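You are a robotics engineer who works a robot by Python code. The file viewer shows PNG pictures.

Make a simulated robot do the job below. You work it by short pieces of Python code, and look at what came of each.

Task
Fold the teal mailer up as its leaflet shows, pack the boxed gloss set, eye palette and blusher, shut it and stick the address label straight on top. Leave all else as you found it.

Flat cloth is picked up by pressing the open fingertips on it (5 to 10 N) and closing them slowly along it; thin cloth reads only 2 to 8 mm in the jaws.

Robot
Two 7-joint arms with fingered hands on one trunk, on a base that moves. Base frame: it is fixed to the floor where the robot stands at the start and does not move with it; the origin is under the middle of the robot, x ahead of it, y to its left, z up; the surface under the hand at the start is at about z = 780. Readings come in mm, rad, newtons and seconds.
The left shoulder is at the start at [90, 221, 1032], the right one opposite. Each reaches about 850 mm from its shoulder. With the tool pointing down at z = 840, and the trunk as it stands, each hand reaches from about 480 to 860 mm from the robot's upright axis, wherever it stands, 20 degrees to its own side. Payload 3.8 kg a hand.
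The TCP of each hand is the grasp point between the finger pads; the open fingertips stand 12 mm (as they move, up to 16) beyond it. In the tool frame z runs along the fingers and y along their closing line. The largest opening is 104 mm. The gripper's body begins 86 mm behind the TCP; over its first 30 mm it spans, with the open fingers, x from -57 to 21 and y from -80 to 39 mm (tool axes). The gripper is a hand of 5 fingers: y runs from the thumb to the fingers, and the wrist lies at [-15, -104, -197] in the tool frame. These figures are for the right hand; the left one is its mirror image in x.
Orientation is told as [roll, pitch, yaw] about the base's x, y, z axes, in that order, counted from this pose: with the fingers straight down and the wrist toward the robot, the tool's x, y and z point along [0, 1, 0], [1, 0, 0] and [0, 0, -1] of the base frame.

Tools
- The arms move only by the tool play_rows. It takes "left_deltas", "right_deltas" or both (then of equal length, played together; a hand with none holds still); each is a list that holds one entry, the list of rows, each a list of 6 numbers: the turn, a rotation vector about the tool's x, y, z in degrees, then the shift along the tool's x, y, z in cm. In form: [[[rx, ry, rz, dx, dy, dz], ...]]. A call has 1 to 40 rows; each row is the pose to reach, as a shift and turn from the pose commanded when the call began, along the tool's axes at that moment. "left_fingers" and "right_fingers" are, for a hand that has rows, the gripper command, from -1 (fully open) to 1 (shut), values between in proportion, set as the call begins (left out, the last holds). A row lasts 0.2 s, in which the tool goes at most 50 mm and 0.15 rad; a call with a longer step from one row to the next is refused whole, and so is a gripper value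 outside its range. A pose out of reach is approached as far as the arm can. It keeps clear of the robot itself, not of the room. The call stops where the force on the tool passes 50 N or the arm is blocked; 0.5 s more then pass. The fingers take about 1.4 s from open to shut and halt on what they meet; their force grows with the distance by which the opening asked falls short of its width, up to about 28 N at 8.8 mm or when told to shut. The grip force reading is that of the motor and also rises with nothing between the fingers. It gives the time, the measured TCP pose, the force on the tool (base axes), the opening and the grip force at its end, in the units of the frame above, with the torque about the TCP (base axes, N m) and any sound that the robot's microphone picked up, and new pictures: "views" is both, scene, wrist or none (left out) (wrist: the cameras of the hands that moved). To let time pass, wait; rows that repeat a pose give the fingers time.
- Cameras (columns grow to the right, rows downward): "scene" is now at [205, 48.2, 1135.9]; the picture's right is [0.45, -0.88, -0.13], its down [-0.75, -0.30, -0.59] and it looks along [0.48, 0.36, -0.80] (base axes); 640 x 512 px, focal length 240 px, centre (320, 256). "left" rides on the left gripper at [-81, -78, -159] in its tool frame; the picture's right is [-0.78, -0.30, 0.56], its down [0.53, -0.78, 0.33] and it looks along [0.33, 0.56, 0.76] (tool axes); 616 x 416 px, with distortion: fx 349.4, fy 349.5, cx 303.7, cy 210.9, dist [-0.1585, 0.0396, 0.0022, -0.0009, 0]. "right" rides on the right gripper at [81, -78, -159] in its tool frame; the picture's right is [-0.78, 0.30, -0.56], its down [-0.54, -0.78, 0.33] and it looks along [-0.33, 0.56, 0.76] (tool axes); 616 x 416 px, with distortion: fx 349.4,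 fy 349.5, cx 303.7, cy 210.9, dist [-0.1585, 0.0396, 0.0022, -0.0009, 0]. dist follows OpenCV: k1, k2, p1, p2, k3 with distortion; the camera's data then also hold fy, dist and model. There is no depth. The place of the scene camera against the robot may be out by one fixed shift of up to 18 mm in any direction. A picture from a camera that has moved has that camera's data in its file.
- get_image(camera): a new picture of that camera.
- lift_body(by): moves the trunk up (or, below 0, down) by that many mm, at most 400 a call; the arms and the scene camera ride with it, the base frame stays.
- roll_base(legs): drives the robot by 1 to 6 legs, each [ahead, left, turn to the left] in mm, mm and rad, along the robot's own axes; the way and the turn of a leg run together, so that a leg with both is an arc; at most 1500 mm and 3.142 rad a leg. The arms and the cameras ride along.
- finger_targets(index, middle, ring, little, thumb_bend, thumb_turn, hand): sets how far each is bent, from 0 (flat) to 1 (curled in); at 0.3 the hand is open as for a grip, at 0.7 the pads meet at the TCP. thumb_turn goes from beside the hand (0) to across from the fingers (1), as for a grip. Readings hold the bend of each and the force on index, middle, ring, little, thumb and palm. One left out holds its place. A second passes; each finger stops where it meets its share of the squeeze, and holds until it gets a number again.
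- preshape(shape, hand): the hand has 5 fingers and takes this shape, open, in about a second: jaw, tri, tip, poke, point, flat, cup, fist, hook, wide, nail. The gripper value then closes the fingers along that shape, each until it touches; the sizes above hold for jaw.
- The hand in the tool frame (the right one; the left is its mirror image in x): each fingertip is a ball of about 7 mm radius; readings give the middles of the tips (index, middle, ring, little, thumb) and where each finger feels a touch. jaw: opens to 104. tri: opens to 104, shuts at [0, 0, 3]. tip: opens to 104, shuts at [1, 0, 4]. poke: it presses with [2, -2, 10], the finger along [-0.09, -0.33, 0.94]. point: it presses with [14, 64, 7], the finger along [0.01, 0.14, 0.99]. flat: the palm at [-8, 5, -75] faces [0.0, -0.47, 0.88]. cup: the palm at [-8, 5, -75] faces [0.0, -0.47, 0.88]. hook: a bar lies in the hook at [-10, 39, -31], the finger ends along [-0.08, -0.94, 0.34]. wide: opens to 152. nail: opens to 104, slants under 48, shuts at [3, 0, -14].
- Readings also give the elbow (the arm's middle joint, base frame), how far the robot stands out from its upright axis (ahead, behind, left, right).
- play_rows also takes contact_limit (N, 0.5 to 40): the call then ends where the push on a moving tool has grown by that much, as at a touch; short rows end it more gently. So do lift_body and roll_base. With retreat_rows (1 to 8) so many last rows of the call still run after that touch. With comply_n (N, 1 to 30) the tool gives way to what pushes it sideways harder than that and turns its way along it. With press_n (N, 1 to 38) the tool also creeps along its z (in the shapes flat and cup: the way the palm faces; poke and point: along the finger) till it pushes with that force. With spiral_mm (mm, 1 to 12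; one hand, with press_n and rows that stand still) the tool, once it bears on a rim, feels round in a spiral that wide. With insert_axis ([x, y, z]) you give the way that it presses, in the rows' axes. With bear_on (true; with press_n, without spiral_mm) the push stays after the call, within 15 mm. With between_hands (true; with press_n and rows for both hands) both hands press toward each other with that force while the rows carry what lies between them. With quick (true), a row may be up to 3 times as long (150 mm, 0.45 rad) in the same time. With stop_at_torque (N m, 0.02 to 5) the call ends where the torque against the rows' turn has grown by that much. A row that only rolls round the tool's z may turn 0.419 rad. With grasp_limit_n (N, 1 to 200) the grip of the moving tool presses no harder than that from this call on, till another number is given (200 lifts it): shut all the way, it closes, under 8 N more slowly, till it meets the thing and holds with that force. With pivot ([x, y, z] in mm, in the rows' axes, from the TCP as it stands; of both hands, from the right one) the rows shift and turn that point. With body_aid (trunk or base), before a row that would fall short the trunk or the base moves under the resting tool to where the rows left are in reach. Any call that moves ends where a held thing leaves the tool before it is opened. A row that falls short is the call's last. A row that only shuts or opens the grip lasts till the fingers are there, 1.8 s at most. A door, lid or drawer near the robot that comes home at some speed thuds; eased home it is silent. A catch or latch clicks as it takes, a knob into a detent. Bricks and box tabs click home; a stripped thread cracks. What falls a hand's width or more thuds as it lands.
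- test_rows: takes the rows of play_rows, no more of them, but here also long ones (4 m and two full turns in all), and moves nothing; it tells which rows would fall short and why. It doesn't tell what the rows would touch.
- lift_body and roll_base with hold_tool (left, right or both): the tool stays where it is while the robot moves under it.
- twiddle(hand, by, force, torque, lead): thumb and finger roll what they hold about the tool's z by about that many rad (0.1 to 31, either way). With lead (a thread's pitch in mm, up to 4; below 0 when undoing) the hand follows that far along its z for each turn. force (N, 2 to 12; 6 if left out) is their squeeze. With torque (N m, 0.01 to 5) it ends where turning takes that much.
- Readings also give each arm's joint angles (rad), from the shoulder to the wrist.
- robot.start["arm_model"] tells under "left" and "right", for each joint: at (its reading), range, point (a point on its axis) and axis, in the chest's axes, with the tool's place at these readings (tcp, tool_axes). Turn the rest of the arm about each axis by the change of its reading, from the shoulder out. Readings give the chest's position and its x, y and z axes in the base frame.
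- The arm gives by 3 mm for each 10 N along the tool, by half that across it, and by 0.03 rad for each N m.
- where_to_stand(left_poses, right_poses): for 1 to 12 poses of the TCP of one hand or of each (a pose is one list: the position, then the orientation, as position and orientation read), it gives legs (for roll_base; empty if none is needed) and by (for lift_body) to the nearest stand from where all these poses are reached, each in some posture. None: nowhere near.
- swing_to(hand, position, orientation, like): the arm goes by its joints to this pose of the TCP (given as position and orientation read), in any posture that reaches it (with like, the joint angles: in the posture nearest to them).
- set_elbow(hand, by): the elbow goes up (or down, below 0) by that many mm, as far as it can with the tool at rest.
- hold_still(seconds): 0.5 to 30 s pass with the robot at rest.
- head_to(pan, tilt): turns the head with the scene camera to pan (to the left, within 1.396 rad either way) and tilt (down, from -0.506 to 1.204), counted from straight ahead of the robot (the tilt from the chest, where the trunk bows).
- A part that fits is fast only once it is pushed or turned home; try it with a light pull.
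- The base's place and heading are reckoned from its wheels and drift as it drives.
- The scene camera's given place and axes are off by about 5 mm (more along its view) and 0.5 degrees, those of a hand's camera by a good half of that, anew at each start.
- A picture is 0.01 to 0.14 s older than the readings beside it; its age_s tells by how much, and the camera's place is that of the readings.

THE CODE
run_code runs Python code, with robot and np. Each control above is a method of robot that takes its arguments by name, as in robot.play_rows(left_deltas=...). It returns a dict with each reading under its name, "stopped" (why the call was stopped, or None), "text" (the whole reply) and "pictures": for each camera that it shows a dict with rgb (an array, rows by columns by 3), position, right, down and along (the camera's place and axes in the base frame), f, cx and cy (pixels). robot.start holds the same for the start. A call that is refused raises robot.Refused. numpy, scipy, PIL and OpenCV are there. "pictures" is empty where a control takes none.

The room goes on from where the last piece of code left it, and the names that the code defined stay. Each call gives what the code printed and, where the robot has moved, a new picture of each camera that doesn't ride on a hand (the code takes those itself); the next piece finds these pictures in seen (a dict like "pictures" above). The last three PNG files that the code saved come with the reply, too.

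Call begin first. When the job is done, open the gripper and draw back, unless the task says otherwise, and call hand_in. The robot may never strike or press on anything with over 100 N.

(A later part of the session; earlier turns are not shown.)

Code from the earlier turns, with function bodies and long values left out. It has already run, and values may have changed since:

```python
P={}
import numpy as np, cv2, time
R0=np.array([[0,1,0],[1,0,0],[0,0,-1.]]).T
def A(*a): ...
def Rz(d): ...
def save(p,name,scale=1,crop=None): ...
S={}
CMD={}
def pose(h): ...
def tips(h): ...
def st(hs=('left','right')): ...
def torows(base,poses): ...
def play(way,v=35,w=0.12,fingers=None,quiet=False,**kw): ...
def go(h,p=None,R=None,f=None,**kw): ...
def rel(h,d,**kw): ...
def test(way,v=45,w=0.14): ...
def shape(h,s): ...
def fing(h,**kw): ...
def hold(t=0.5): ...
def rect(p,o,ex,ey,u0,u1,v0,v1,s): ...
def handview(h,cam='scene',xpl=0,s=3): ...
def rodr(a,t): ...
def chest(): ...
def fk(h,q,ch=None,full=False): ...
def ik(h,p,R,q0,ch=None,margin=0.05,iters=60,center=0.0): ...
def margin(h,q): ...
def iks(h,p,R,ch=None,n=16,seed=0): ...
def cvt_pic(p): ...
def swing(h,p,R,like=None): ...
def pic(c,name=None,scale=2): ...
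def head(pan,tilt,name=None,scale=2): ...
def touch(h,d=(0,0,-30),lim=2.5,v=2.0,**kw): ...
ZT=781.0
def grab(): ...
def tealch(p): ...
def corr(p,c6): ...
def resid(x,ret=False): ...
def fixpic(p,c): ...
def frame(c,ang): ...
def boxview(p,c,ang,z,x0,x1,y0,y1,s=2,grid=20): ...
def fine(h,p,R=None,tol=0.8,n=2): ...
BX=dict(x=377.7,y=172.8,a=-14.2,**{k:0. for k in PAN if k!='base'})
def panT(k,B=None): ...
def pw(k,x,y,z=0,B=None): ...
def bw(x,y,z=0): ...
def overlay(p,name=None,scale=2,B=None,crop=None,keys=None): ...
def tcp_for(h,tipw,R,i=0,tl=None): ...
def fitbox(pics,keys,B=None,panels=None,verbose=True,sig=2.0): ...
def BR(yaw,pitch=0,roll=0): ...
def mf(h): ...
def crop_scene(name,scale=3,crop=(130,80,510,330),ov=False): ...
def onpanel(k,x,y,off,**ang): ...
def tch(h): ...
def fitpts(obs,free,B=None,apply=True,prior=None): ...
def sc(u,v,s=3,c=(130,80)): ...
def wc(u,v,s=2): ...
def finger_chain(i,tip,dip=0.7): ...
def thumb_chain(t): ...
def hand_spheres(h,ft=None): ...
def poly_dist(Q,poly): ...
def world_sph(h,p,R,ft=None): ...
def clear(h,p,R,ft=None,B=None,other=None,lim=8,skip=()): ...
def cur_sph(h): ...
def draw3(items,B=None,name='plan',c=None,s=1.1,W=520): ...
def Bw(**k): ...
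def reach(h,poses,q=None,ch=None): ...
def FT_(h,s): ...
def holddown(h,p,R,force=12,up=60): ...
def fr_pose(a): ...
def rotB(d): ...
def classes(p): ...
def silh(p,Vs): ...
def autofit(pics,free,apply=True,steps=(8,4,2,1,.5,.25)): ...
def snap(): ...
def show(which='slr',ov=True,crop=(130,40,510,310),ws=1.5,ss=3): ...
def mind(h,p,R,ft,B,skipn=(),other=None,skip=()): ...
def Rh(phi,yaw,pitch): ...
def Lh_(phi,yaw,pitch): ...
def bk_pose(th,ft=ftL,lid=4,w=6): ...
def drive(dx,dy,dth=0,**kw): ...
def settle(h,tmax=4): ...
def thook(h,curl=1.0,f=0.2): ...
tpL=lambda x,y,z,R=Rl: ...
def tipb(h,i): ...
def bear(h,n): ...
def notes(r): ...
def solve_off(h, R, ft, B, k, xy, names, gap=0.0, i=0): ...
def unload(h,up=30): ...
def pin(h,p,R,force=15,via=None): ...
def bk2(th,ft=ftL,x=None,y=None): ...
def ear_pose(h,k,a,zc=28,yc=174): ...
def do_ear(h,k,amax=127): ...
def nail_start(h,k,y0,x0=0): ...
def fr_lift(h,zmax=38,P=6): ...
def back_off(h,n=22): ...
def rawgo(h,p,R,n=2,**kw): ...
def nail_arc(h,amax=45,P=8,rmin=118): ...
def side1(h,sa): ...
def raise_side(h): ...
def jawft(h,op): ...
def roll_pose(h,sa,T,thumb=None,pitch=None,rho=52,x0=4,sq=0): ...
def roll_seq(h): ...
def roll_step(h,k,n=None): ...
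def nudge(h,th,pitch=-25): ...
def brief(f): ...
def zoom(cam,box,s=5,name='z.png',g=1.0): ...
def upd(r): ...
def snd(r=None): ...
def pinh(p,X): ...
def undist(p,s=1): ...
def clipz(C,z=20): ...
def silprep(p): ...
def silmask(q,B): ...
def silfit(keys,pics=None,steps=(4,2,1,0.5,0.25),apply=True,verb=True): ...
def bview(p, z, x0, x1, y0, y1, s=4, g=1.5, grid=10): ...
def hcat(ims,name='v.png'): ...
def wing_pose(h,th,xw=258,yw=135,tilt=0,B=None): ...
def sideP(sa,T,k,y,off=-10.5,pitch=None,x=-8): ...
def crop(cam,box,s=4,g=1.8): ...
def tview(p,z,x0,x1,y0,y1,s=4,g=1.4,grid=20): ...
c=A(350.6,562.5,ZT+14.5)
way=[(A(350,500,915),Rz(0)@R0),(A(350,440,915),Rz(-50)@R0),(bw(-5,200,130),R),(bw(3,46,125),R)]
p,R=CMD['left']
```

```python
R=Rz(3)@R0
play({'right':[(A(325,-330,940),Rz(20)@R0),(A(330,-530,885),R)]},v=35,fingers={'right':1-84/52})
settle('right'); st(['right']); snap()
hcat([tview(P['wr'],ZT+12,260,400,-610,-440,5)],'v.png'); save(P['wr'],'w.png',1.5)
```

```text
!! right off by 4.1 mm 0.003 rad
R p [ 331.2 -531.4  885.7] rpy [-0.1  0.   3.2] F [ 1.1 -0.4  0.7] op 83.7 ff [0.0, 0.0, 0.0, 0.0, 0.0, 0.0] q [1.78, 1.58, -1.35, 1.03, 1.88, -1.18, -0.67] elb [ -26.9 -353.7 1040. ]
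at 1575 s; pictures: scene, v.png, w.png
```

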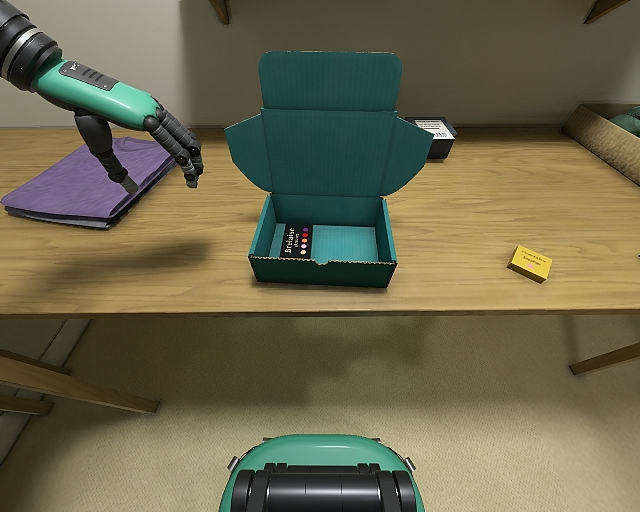

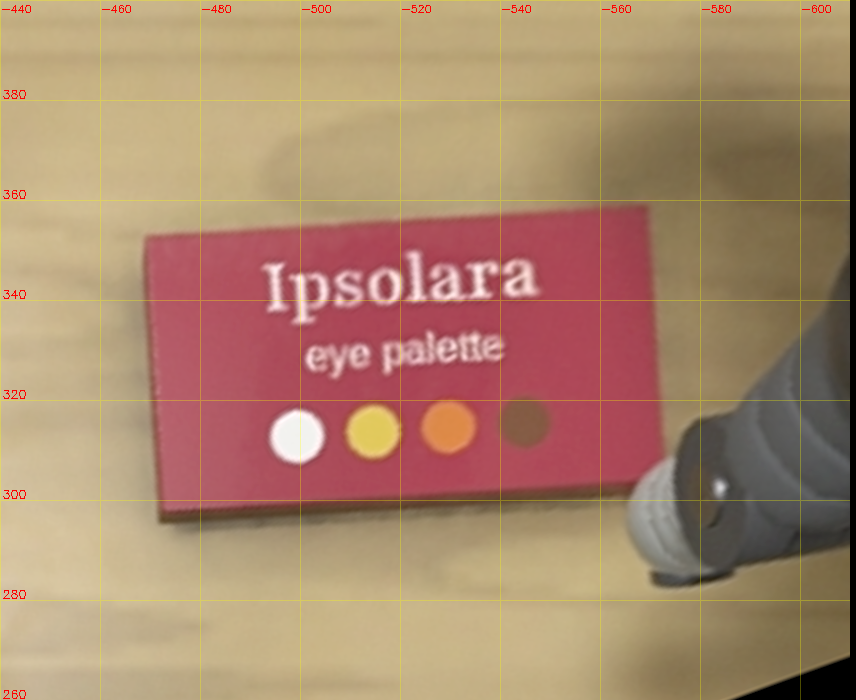

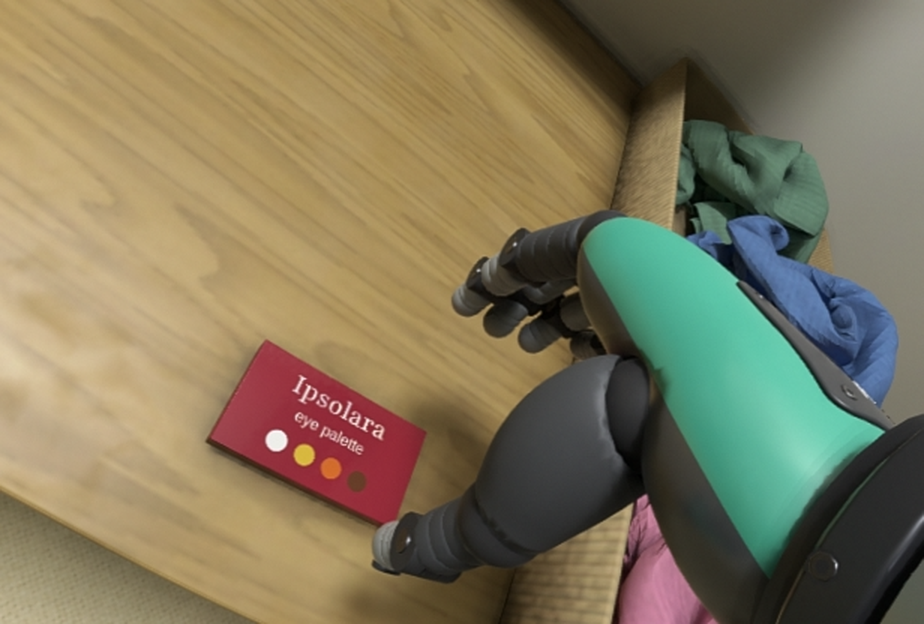

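```python
R=Rz(3.4)@R0
c=A(327.2,-519.8,ZT+14); p=c+5*R[:,0]
go('right',p+A(0,0,40),R,v=15,f=1-80/52); settle('right'); fine('right',p+A(0,0,40),R)
go('right',p,R,v=6,contact_limit=4)
print(pose('right')[0],mf('right'),S['right_finger forces'])
go('right',f=1,grasp_limit_n=9); settle('right')
print(S['right_opening'],S['right_finger forces'],mf('right'))
zg=pose('right')[0][2]-ZT
rel('right',(0,0,25),v=6)
print(S['right_opening'],S['right_finger forces'],mf('right'),zg)
rel('right',(0,0,70),v=15)
snap(); save(P['wr'],'w.png',1.5); st(['right'])
R=BR(0,0)
for x in (14,18,22): print(x,clear('right',bw(x,-31,14),R,ft=jawft('right',66),lim=16,skip=('base',)))
way=[(A(340,-330,915),Rz(3)@R0),(bw(-5,-200,132),R),(bw(10,-31,130),R),(bw(18,-31,100),R)]
print(test({'right':way+[(bw(18,-31,14),R)]}))
```

```text
!! right off by 4.1 mm 0.004 rad
[ 327.6 -515.3  795. ] [ 0.3 -0.  -0.1] [0.0, 0.1, 0.1, 0.0, 0.0, 0.0]
47.2 [5.0, 2.5, 1.5, 0.1, 8.9, 0.0] [-0.1 -0.4  0.3]
47.4 [5.0, 2.8, 1.4, 0.0, 9.4, 0.0] [ 0.2  0.5 -1. ] 14.299999999999955
R p [ 326.4 -514.8  890.4] rpy [-0.1  0.   3.1] F [-0.1 -0.7 -0.8] op 47.4 ff [5.0, 2.9, 1.5, 0.0, 9.4, 0.1] q [1.71, 1.64, -1.28, 1.15, 1.87, -1.16, -0.61] elb [ -50.8 -354.1 1043.5]
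14 mid1/back:2 mid2/back:3 mid3/table:6 idx3/table:6 mid3/back:6 ring1/back:7 ring2/back:7 th3/table:7 ring3/back:8
18 mid1/back:-2 mid2/back:-1 mid3/back:2 ring1/back:3 ring2/back:3 ring3/back:4 mid3/table:6 idx3/table:6 th3/table:7
22 mid1/back:-6 mid2/back:-5 mid3/back:-2 ring1/back:-1 ring2/back:-1 ring3/back:0 lit2/back:3 idx1/back:4 lit3/back:4
every row is in reach
right fingertips at the last pose, as now bent (base frame): [[363.0, 240.0, 793.0], [368.0, 224.0, 793.0], [370.0, 208.0, 797.0], [370.0, 192.0, 809.0], [301.0, 221.0, 794.0]]
at 1587 s; pictures: scene, w.png
```

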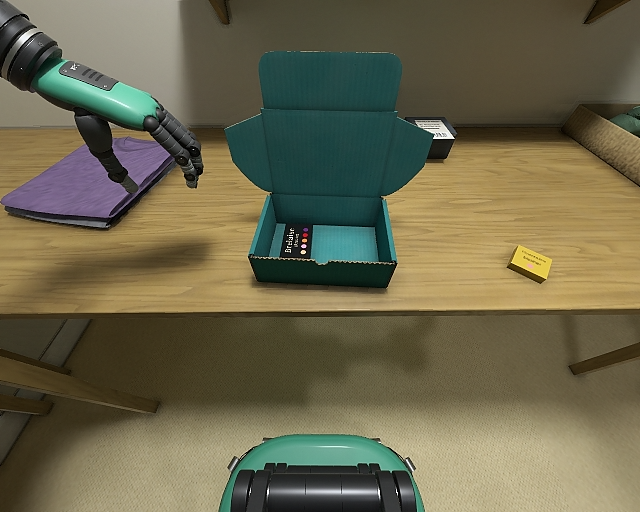

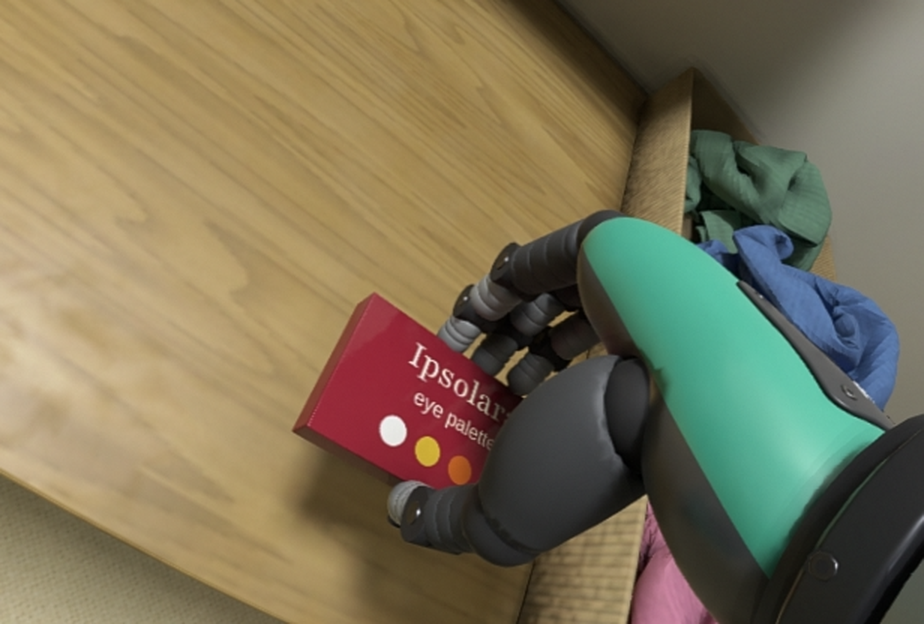

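```python
R=BR(0,0)
play({'right':[(A(340,-330,915),Rz(3)@R0),(bw(-12,-200,135),R),(bw(-5,-31,132),R),(bw(3,-31,100),R)]},v=30)
fine('right',bw(3,-31,100),R)
snap(); hcat([bview(P['wr'],18,-90,90,-125,125,4,grid=20)],'v.png')
go('right',bw(5,-31,24),R,v=10,contact_limit=4); fine('right',bw(5,-31,23),R)
print(mf('right'),S['right_finger forces'])
go('right',bw(5,-31,13.6),R,v=1.5); print(pose('right')[0]-bw(0,0,0),mf('right'))
snap(); show('sr',ov=False)
```

```text
[-0.1 -0.1 -0.6] [5.1, 3.1, 1.0, 0.1, 8.9, 0.0]
[  2.  -30.3  13.3] [0.  0.6 1.3]
at 1600 s; pictures: scene, v.png, s.png, w.png
```

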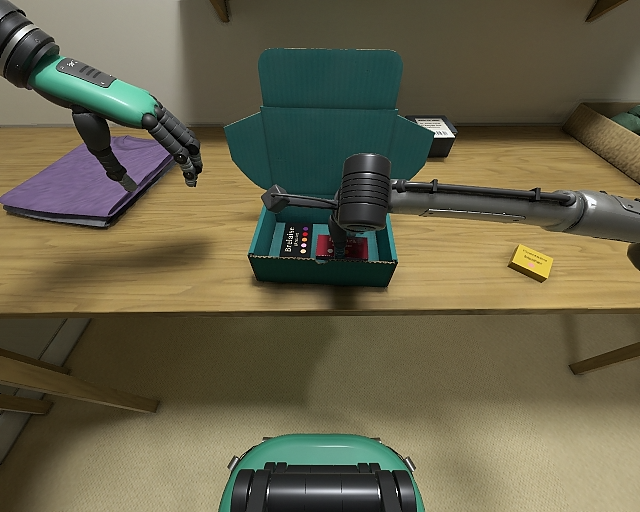

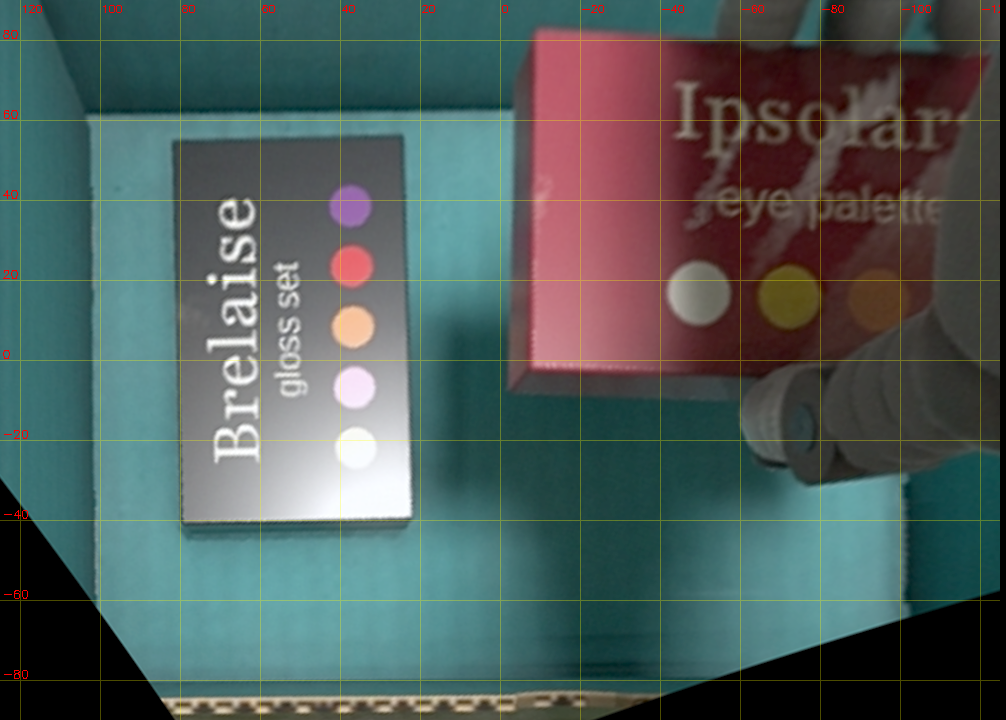

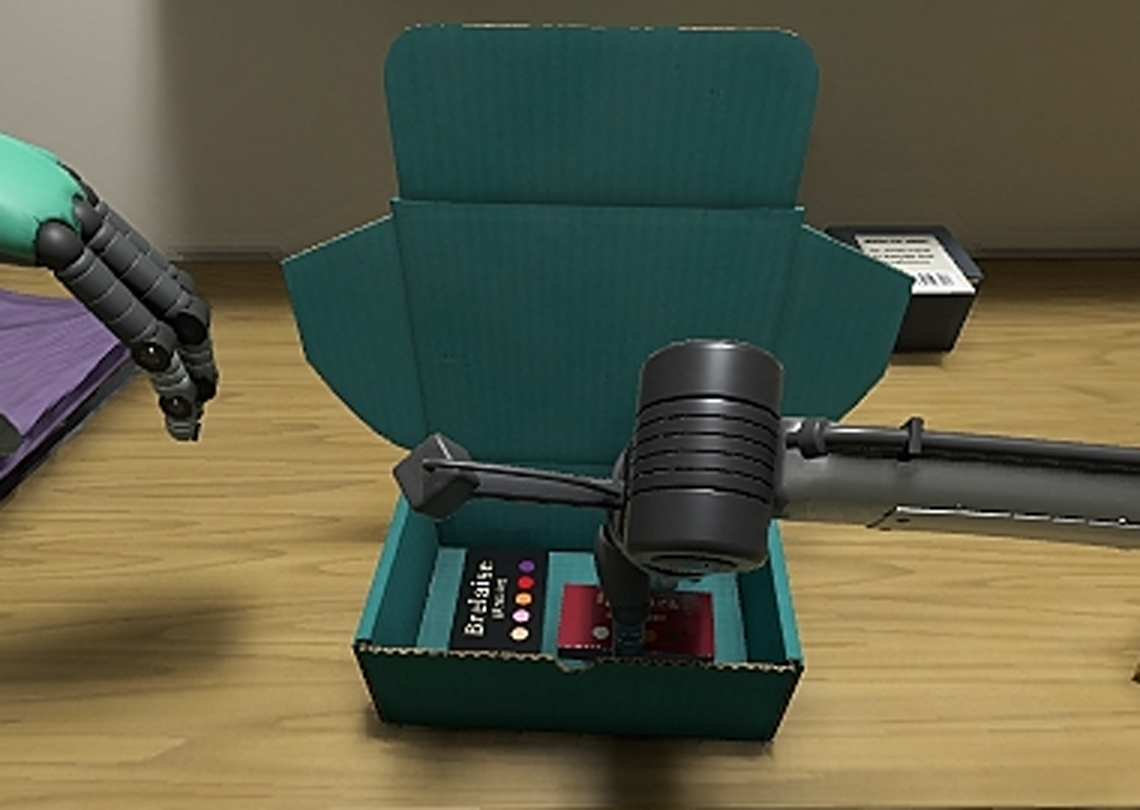

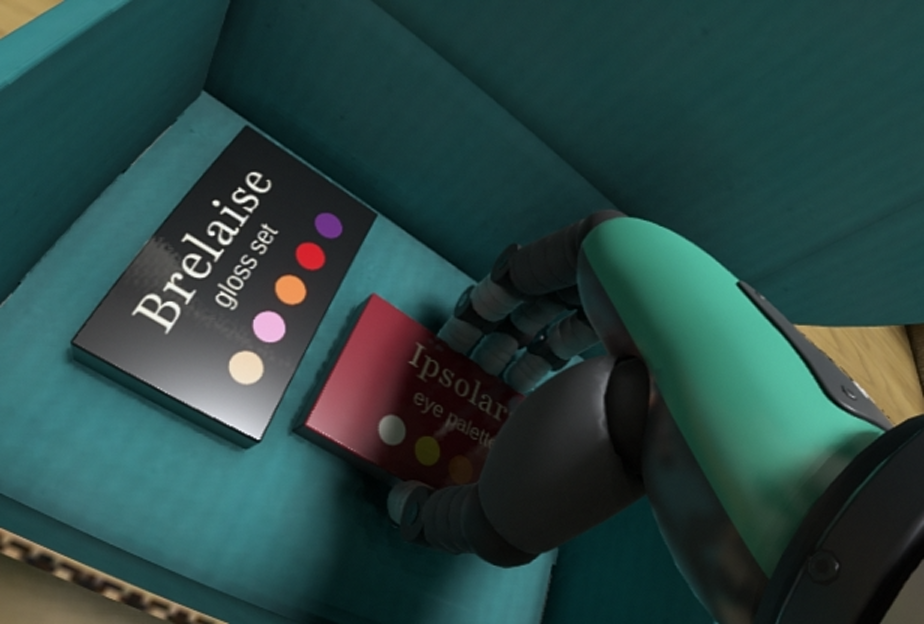

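```python
go('right',f=1-62/52); settle('right'); print(S['right_opening'],S['right_finger forces'],mf('right'))
go('right',bw(4,-31,42),R,v=6); print(S['right_finger forces'],mf('right'))
play({'right':[(bw(0,-31,110),R),(bw(-15,-33,120),BR(40,0)),(bw(-33,-36,118),BR(90,0))]},v=25)
shape('right','poke'); settle('right')
ft=np.array(S['right_fingertips']); R=BR(90,-4)
for x in (-34,10):
    p=tcp_for('right',bw(x,-36,10),R,0); print(x,clear('right',p,R,ft=ft,lim=20,skip=('base',)))
snap(); hcat([bview(P['wr'],17,-90,90,-125,125,4,grid=20)],'v.png')
```

```text
62.3 [0.0, 0.1, 0.0, 0.1, 0.1, 0.0] [-0.5 -0.4 -0.2]
[0.0, 0.0, 0.0, 0.1, 0.1, 0.1] [0.2 0.  0.2]
-34 idx3/table:6 th1/iR:7 th1/tR:9 th2/iR:10 th1/feR:12 th2/tR:12 th2/feR:15 th1/sR:16 idx2/table:19
10 idx3/table:6 th1/iR:7 th1/tR:9 th2/iR:10 th2/tR:12 th1/beR:13 th2/beR:16 th1/sR:16 th1/feR:17
at 1611 s; pictures: scene, v.png
```

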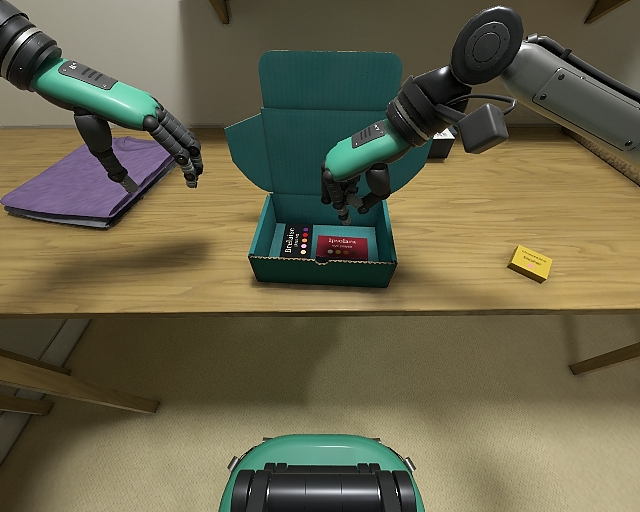

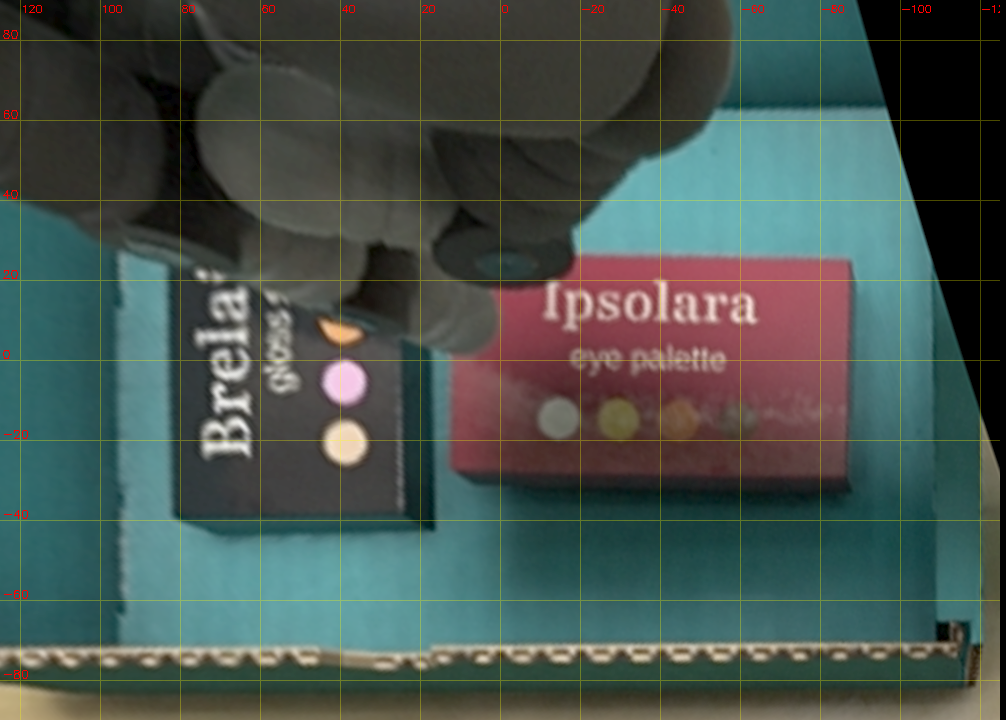

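```python
R=BR(90,0); tl=np.array(S['right_fingertips'][0])
pp=lambda x,y,z: tcp_for('right',bw(x,y,z),R,tl=tl)
go('right',pp(-43,-37,100),R,v=15); fine('right',pp(-43,-37,100),R)
go('right',pp(-43,-37,11),R,v=12,contact_limit=3); print(tipb('right',0),mf('right'))
go('right',pp(-10,-37,11),R,v=4); print(tipb('right',0),mf('right'))
snap(); a=bview(P['wr'],17,-90,90,-125,125,3,grid=20)
go('right',pp(11,-37,11),R,v=4); print(tipb('right',0),mf('right'))
go('right',pp(0,-37,12),R,v=6); go('right',pp(-15,-37,115),R,v=20)
snap(); hcat([a,bview(P['wr'],17,-90,90,-125,125,3,grid=20)],'v.png'); show('s',ov=False)
```

```text
!! right off by 4.4 mm 0.006 rad
[-44.4 -33.   10. ] [ 0.2  0.1 -0.2]
  !! right off by 3.3 mm 0.004 rad
[ -8.5 -39.9  11. ] [ 0.  -0.1  0. ]
[ 11.1 -37.8  12. ] [-0.4  0.3  0.2]
at 1625 s; pictures: scene, v.png, s.png
```

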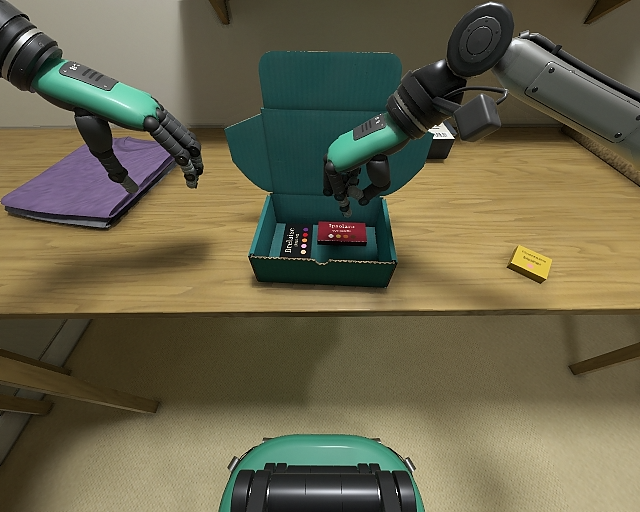

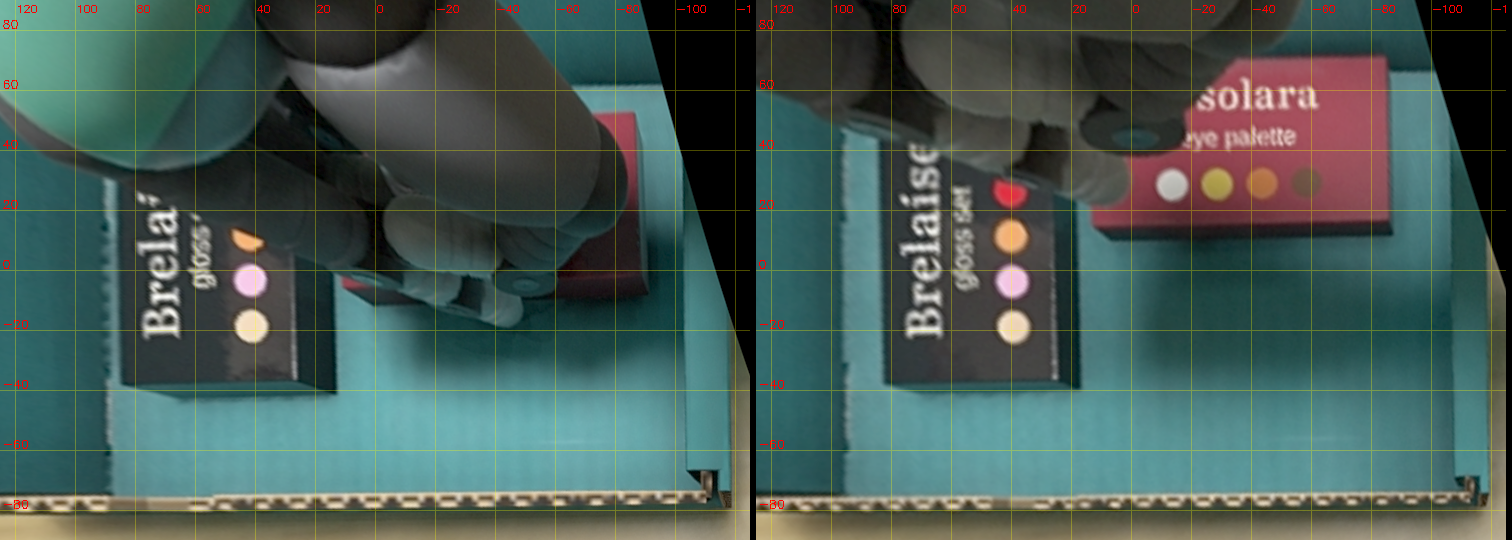

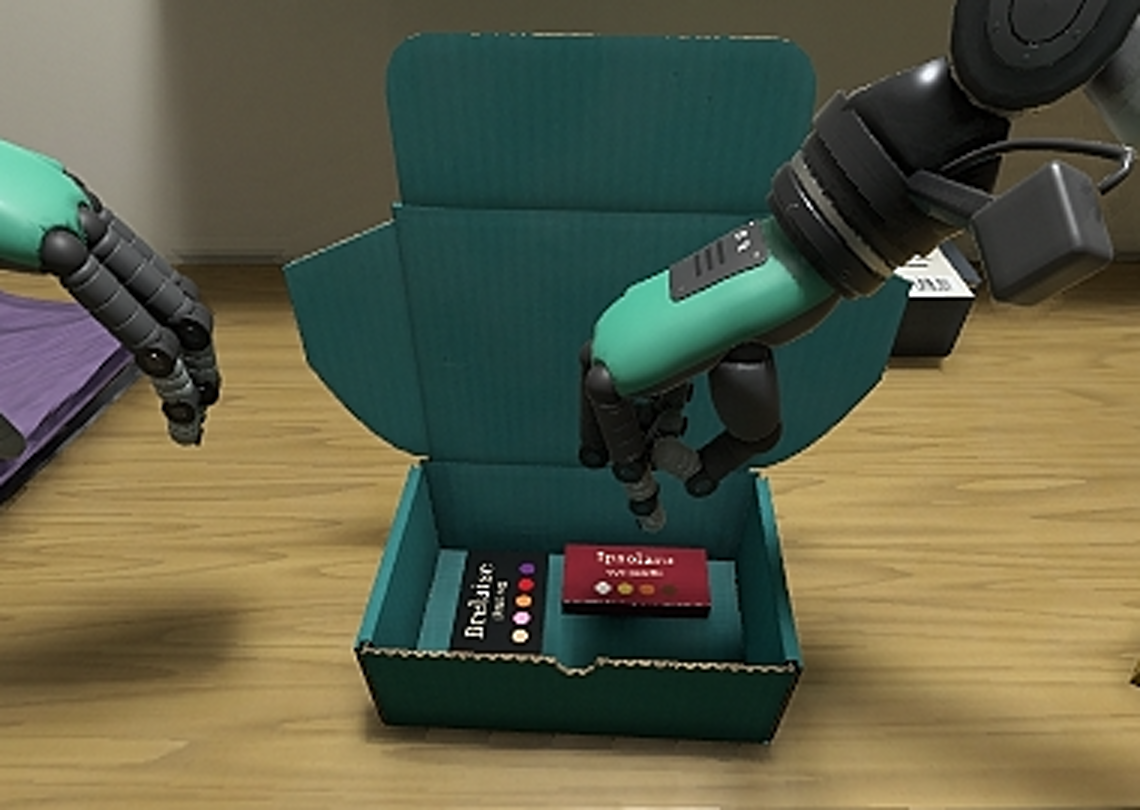

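```python
R=Rz(50)@R0
play({'right':[(bw(-25,-150,135),BR(70,0)),(A(325,-235,885),R)]},v=35)
shape('right','jaw'); go('right',f=1-84/52); settle('right'); fine('right',A(325,-235,885),R)
snap(); hcat([tview(P['wr'],ZT+18,270,390,-300,-170,5),tview(P['hr2'],ZT+18,270,390,-300,-170,5)],'v.png')
```

```text
at 1632 s; pictures: scene, v.png
```

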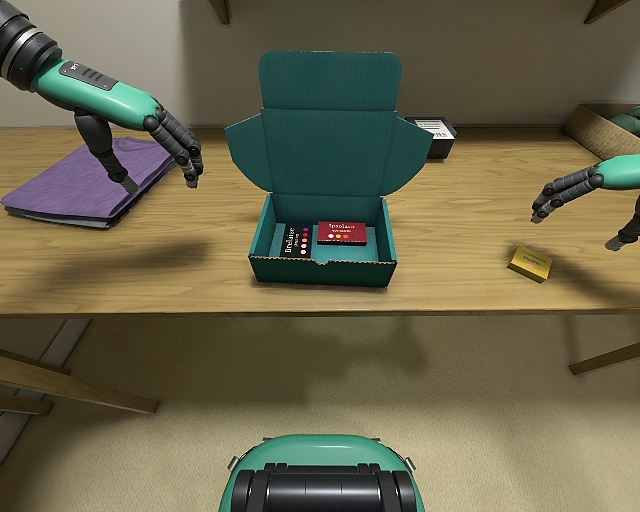

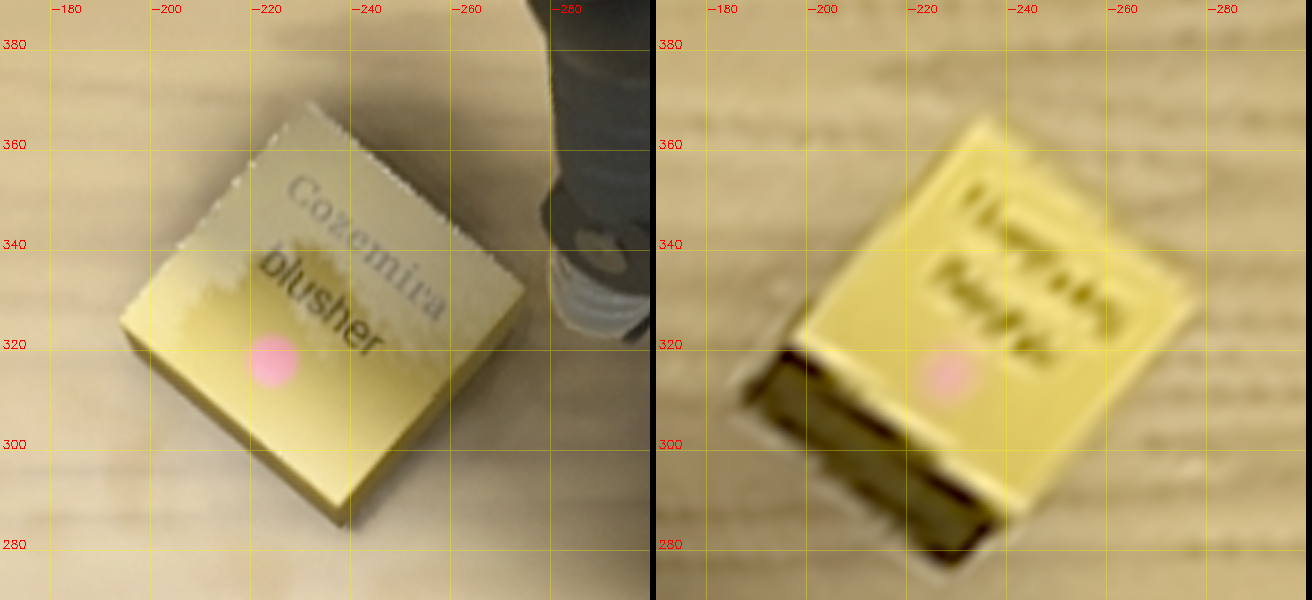

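```python
R=Rz(49.3)@R0
c=A(328.7,-234.6,ZT+15); p=c+6*R[:,0]
go('right',p+A(0,0,40),R,v=15,f=1-82/52); settle('right'); fine('right',p+A(0,0,40),R)
go('right',p,R,v=6,contact_limit=4); fine('right',p,R)
print(pose('right')[0],mf('right'),S['right_finger forces'])
go('right',f=1,grasp_limit_n=9); settle('right')
print(S['right_opening'],S['right_finger forces'],mf('right'))
zg=pose('right')[0][2]-ZT
rel('right',(0,0,25),v=6)
print(S['right_opening'],S['right_finger forces'],mf('right'),zg)
rel('right',(0,0,90),v=15)
R=BR(90,0)
print(clear('right',bw(-26,-40,15),R,ft=jawft('right',68),lim=16,skip=('base',)))
play({'right':[(bw(-30,-200,132),BR(70,0)),(bw(-26,-40,128),R),(bw(-26,-40,100),R)]},v=30)
fine('right',bw(-26,-40,100),R)
go('right',bw(-26,-40,42),R,v=10); fine('right',bw(-26,-40,42),R)
snap(); hcat([bview(P['wr'],17,-90,90,-125,125,3,grid=20),bview(P['wr'],42-zg+19,-90,90,-125,125,3,grid=20)],'v.png'); show('sr',ov=False)
```

```text
[ 323.6 -230.8  796. ] [-0.2  0.2  0.3] [0.1, 0.1, 0.0, 0.0, 0.0, 0.0]
51.9 [4.6, 3.2, 1.5, 0.0, 9.1, 0.0] [ 0.1 -0.2 -0.1]
51.8 [4.3, 3.3, 1.9, 0.0, 9.3, 0.0] [-0.1  0.2 -0.5] 14.600000000000023
mid3/table:7 idx3/table:7 th3/table:8 ring3/table:11
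at 1652 s; pictures: scene, v.png, s.png, w.png
```

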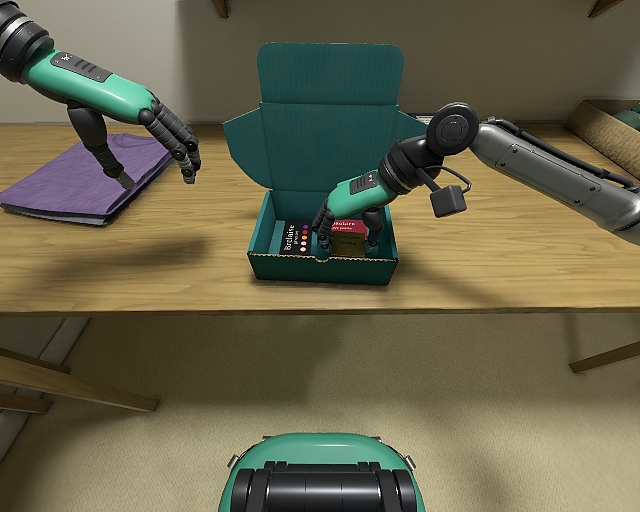

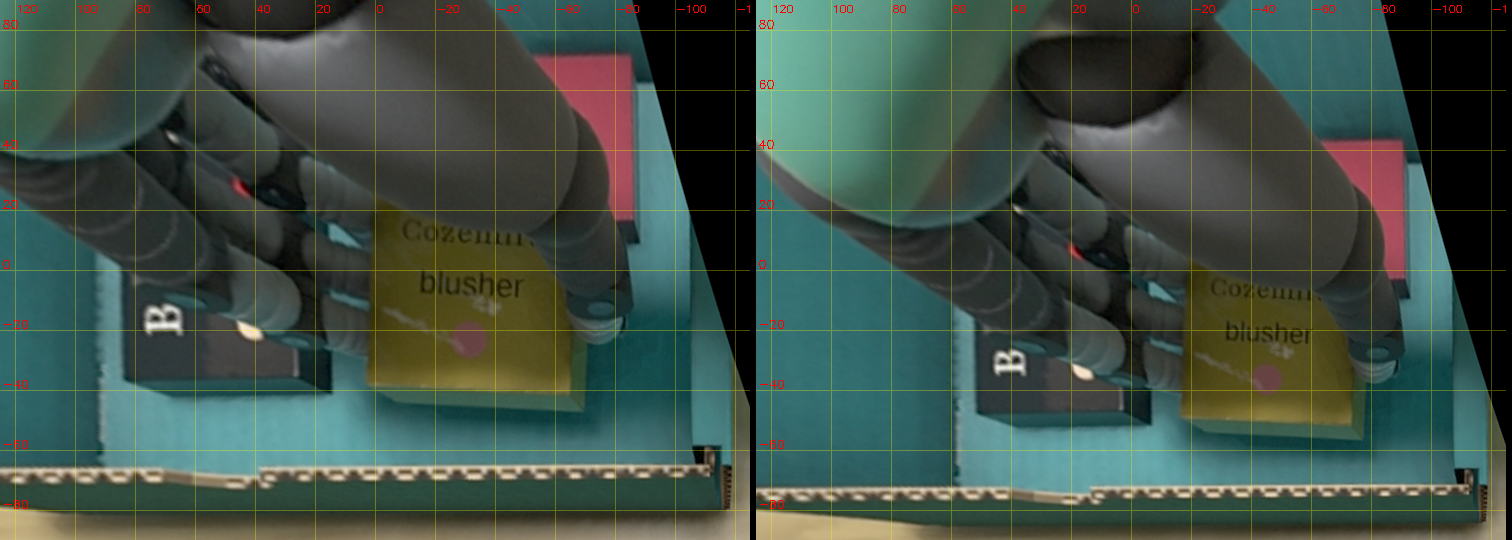

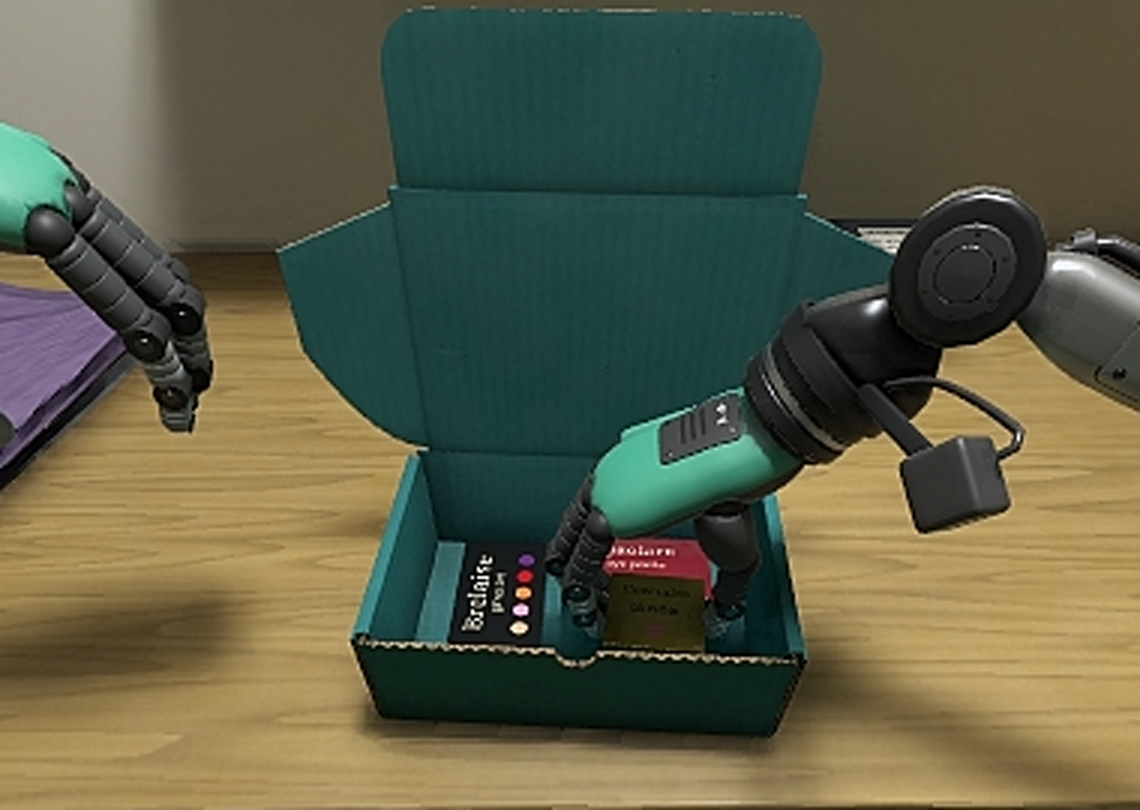

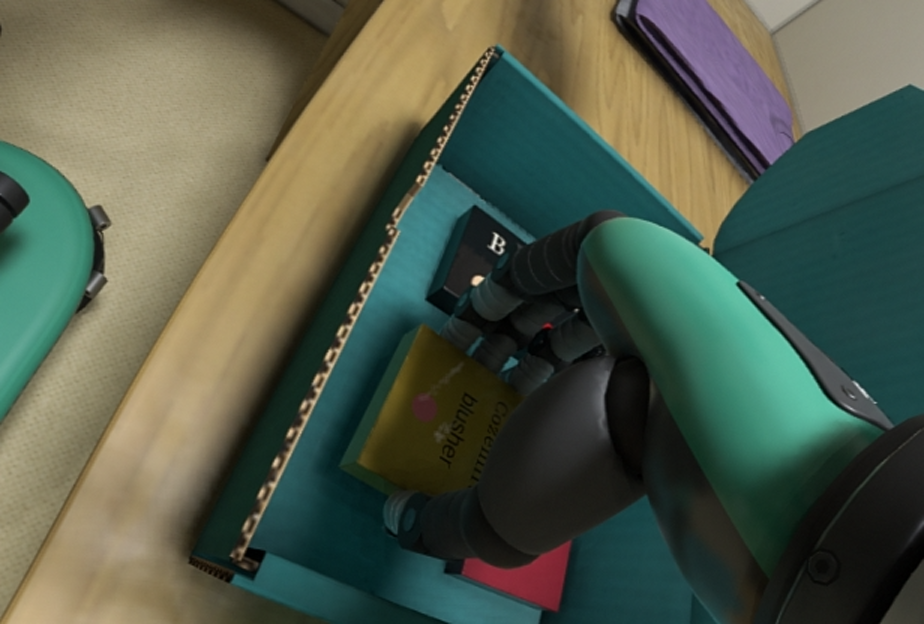

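```python
go('right',bw(-23,-39,22),R,v=5,contact_limit=3); fine('right',bw(-23,-39,21),R); print(mf('right'),S['right_finger forces'])
go('right',bw(-23,-39,14.0),R,v=1.5); print(pose('right')[0]-bw(0,0,0),mf('right'),S['right_finger forces'])
go('right',f=1-66/52); settle('right'); print(S['right_opening'],S['right_finger forces'],mf('right'))
go('right',bw(-23,-39,42),R,v=6); print(S['right_finger forces'],mf('right'))
play({'right':[(bw(-23,-39,125),R),(bw(-25,-170,150),BR(75,0))]},v=25)
go('right',grasp_limit_n=200); go('left',grasp_limit_n=200)
snap(); silfit(['x','y','a'],[P['s']],steps=(1,0.5))
hcat([bview(P['wr'],18,-90,90,-125,125,3,grid=20),bview(P['wl'],18,-90,90,-125,125,3,grid=20)],'v.png'); show('slr',ov=True)
```

```text
[-0.1 -0.  -0.6] [4.3, 3.0, 1.5, 0.1, 8.8, 0.0]
[-24.8 -36.9  14.1] [ 0.1 -0.4  0.5] [4.2, 2.9, 1.5, 0.0, 8.9, 0.1]
67.0 [0.1, 0.0, 0.1, 0.1, 0.0, 0.0] [-0.4 -0.  -0.1]
[0.1, 0.0, 0.0, 0.0, 0.0, 0.0] [ 0.   0.  -0.5]
silfit {'x': 367.5, 'y': 155.8, 'a': -3.9} gain 82
at 1664 s; pictures: scene, v.png, s.png, w.png
```

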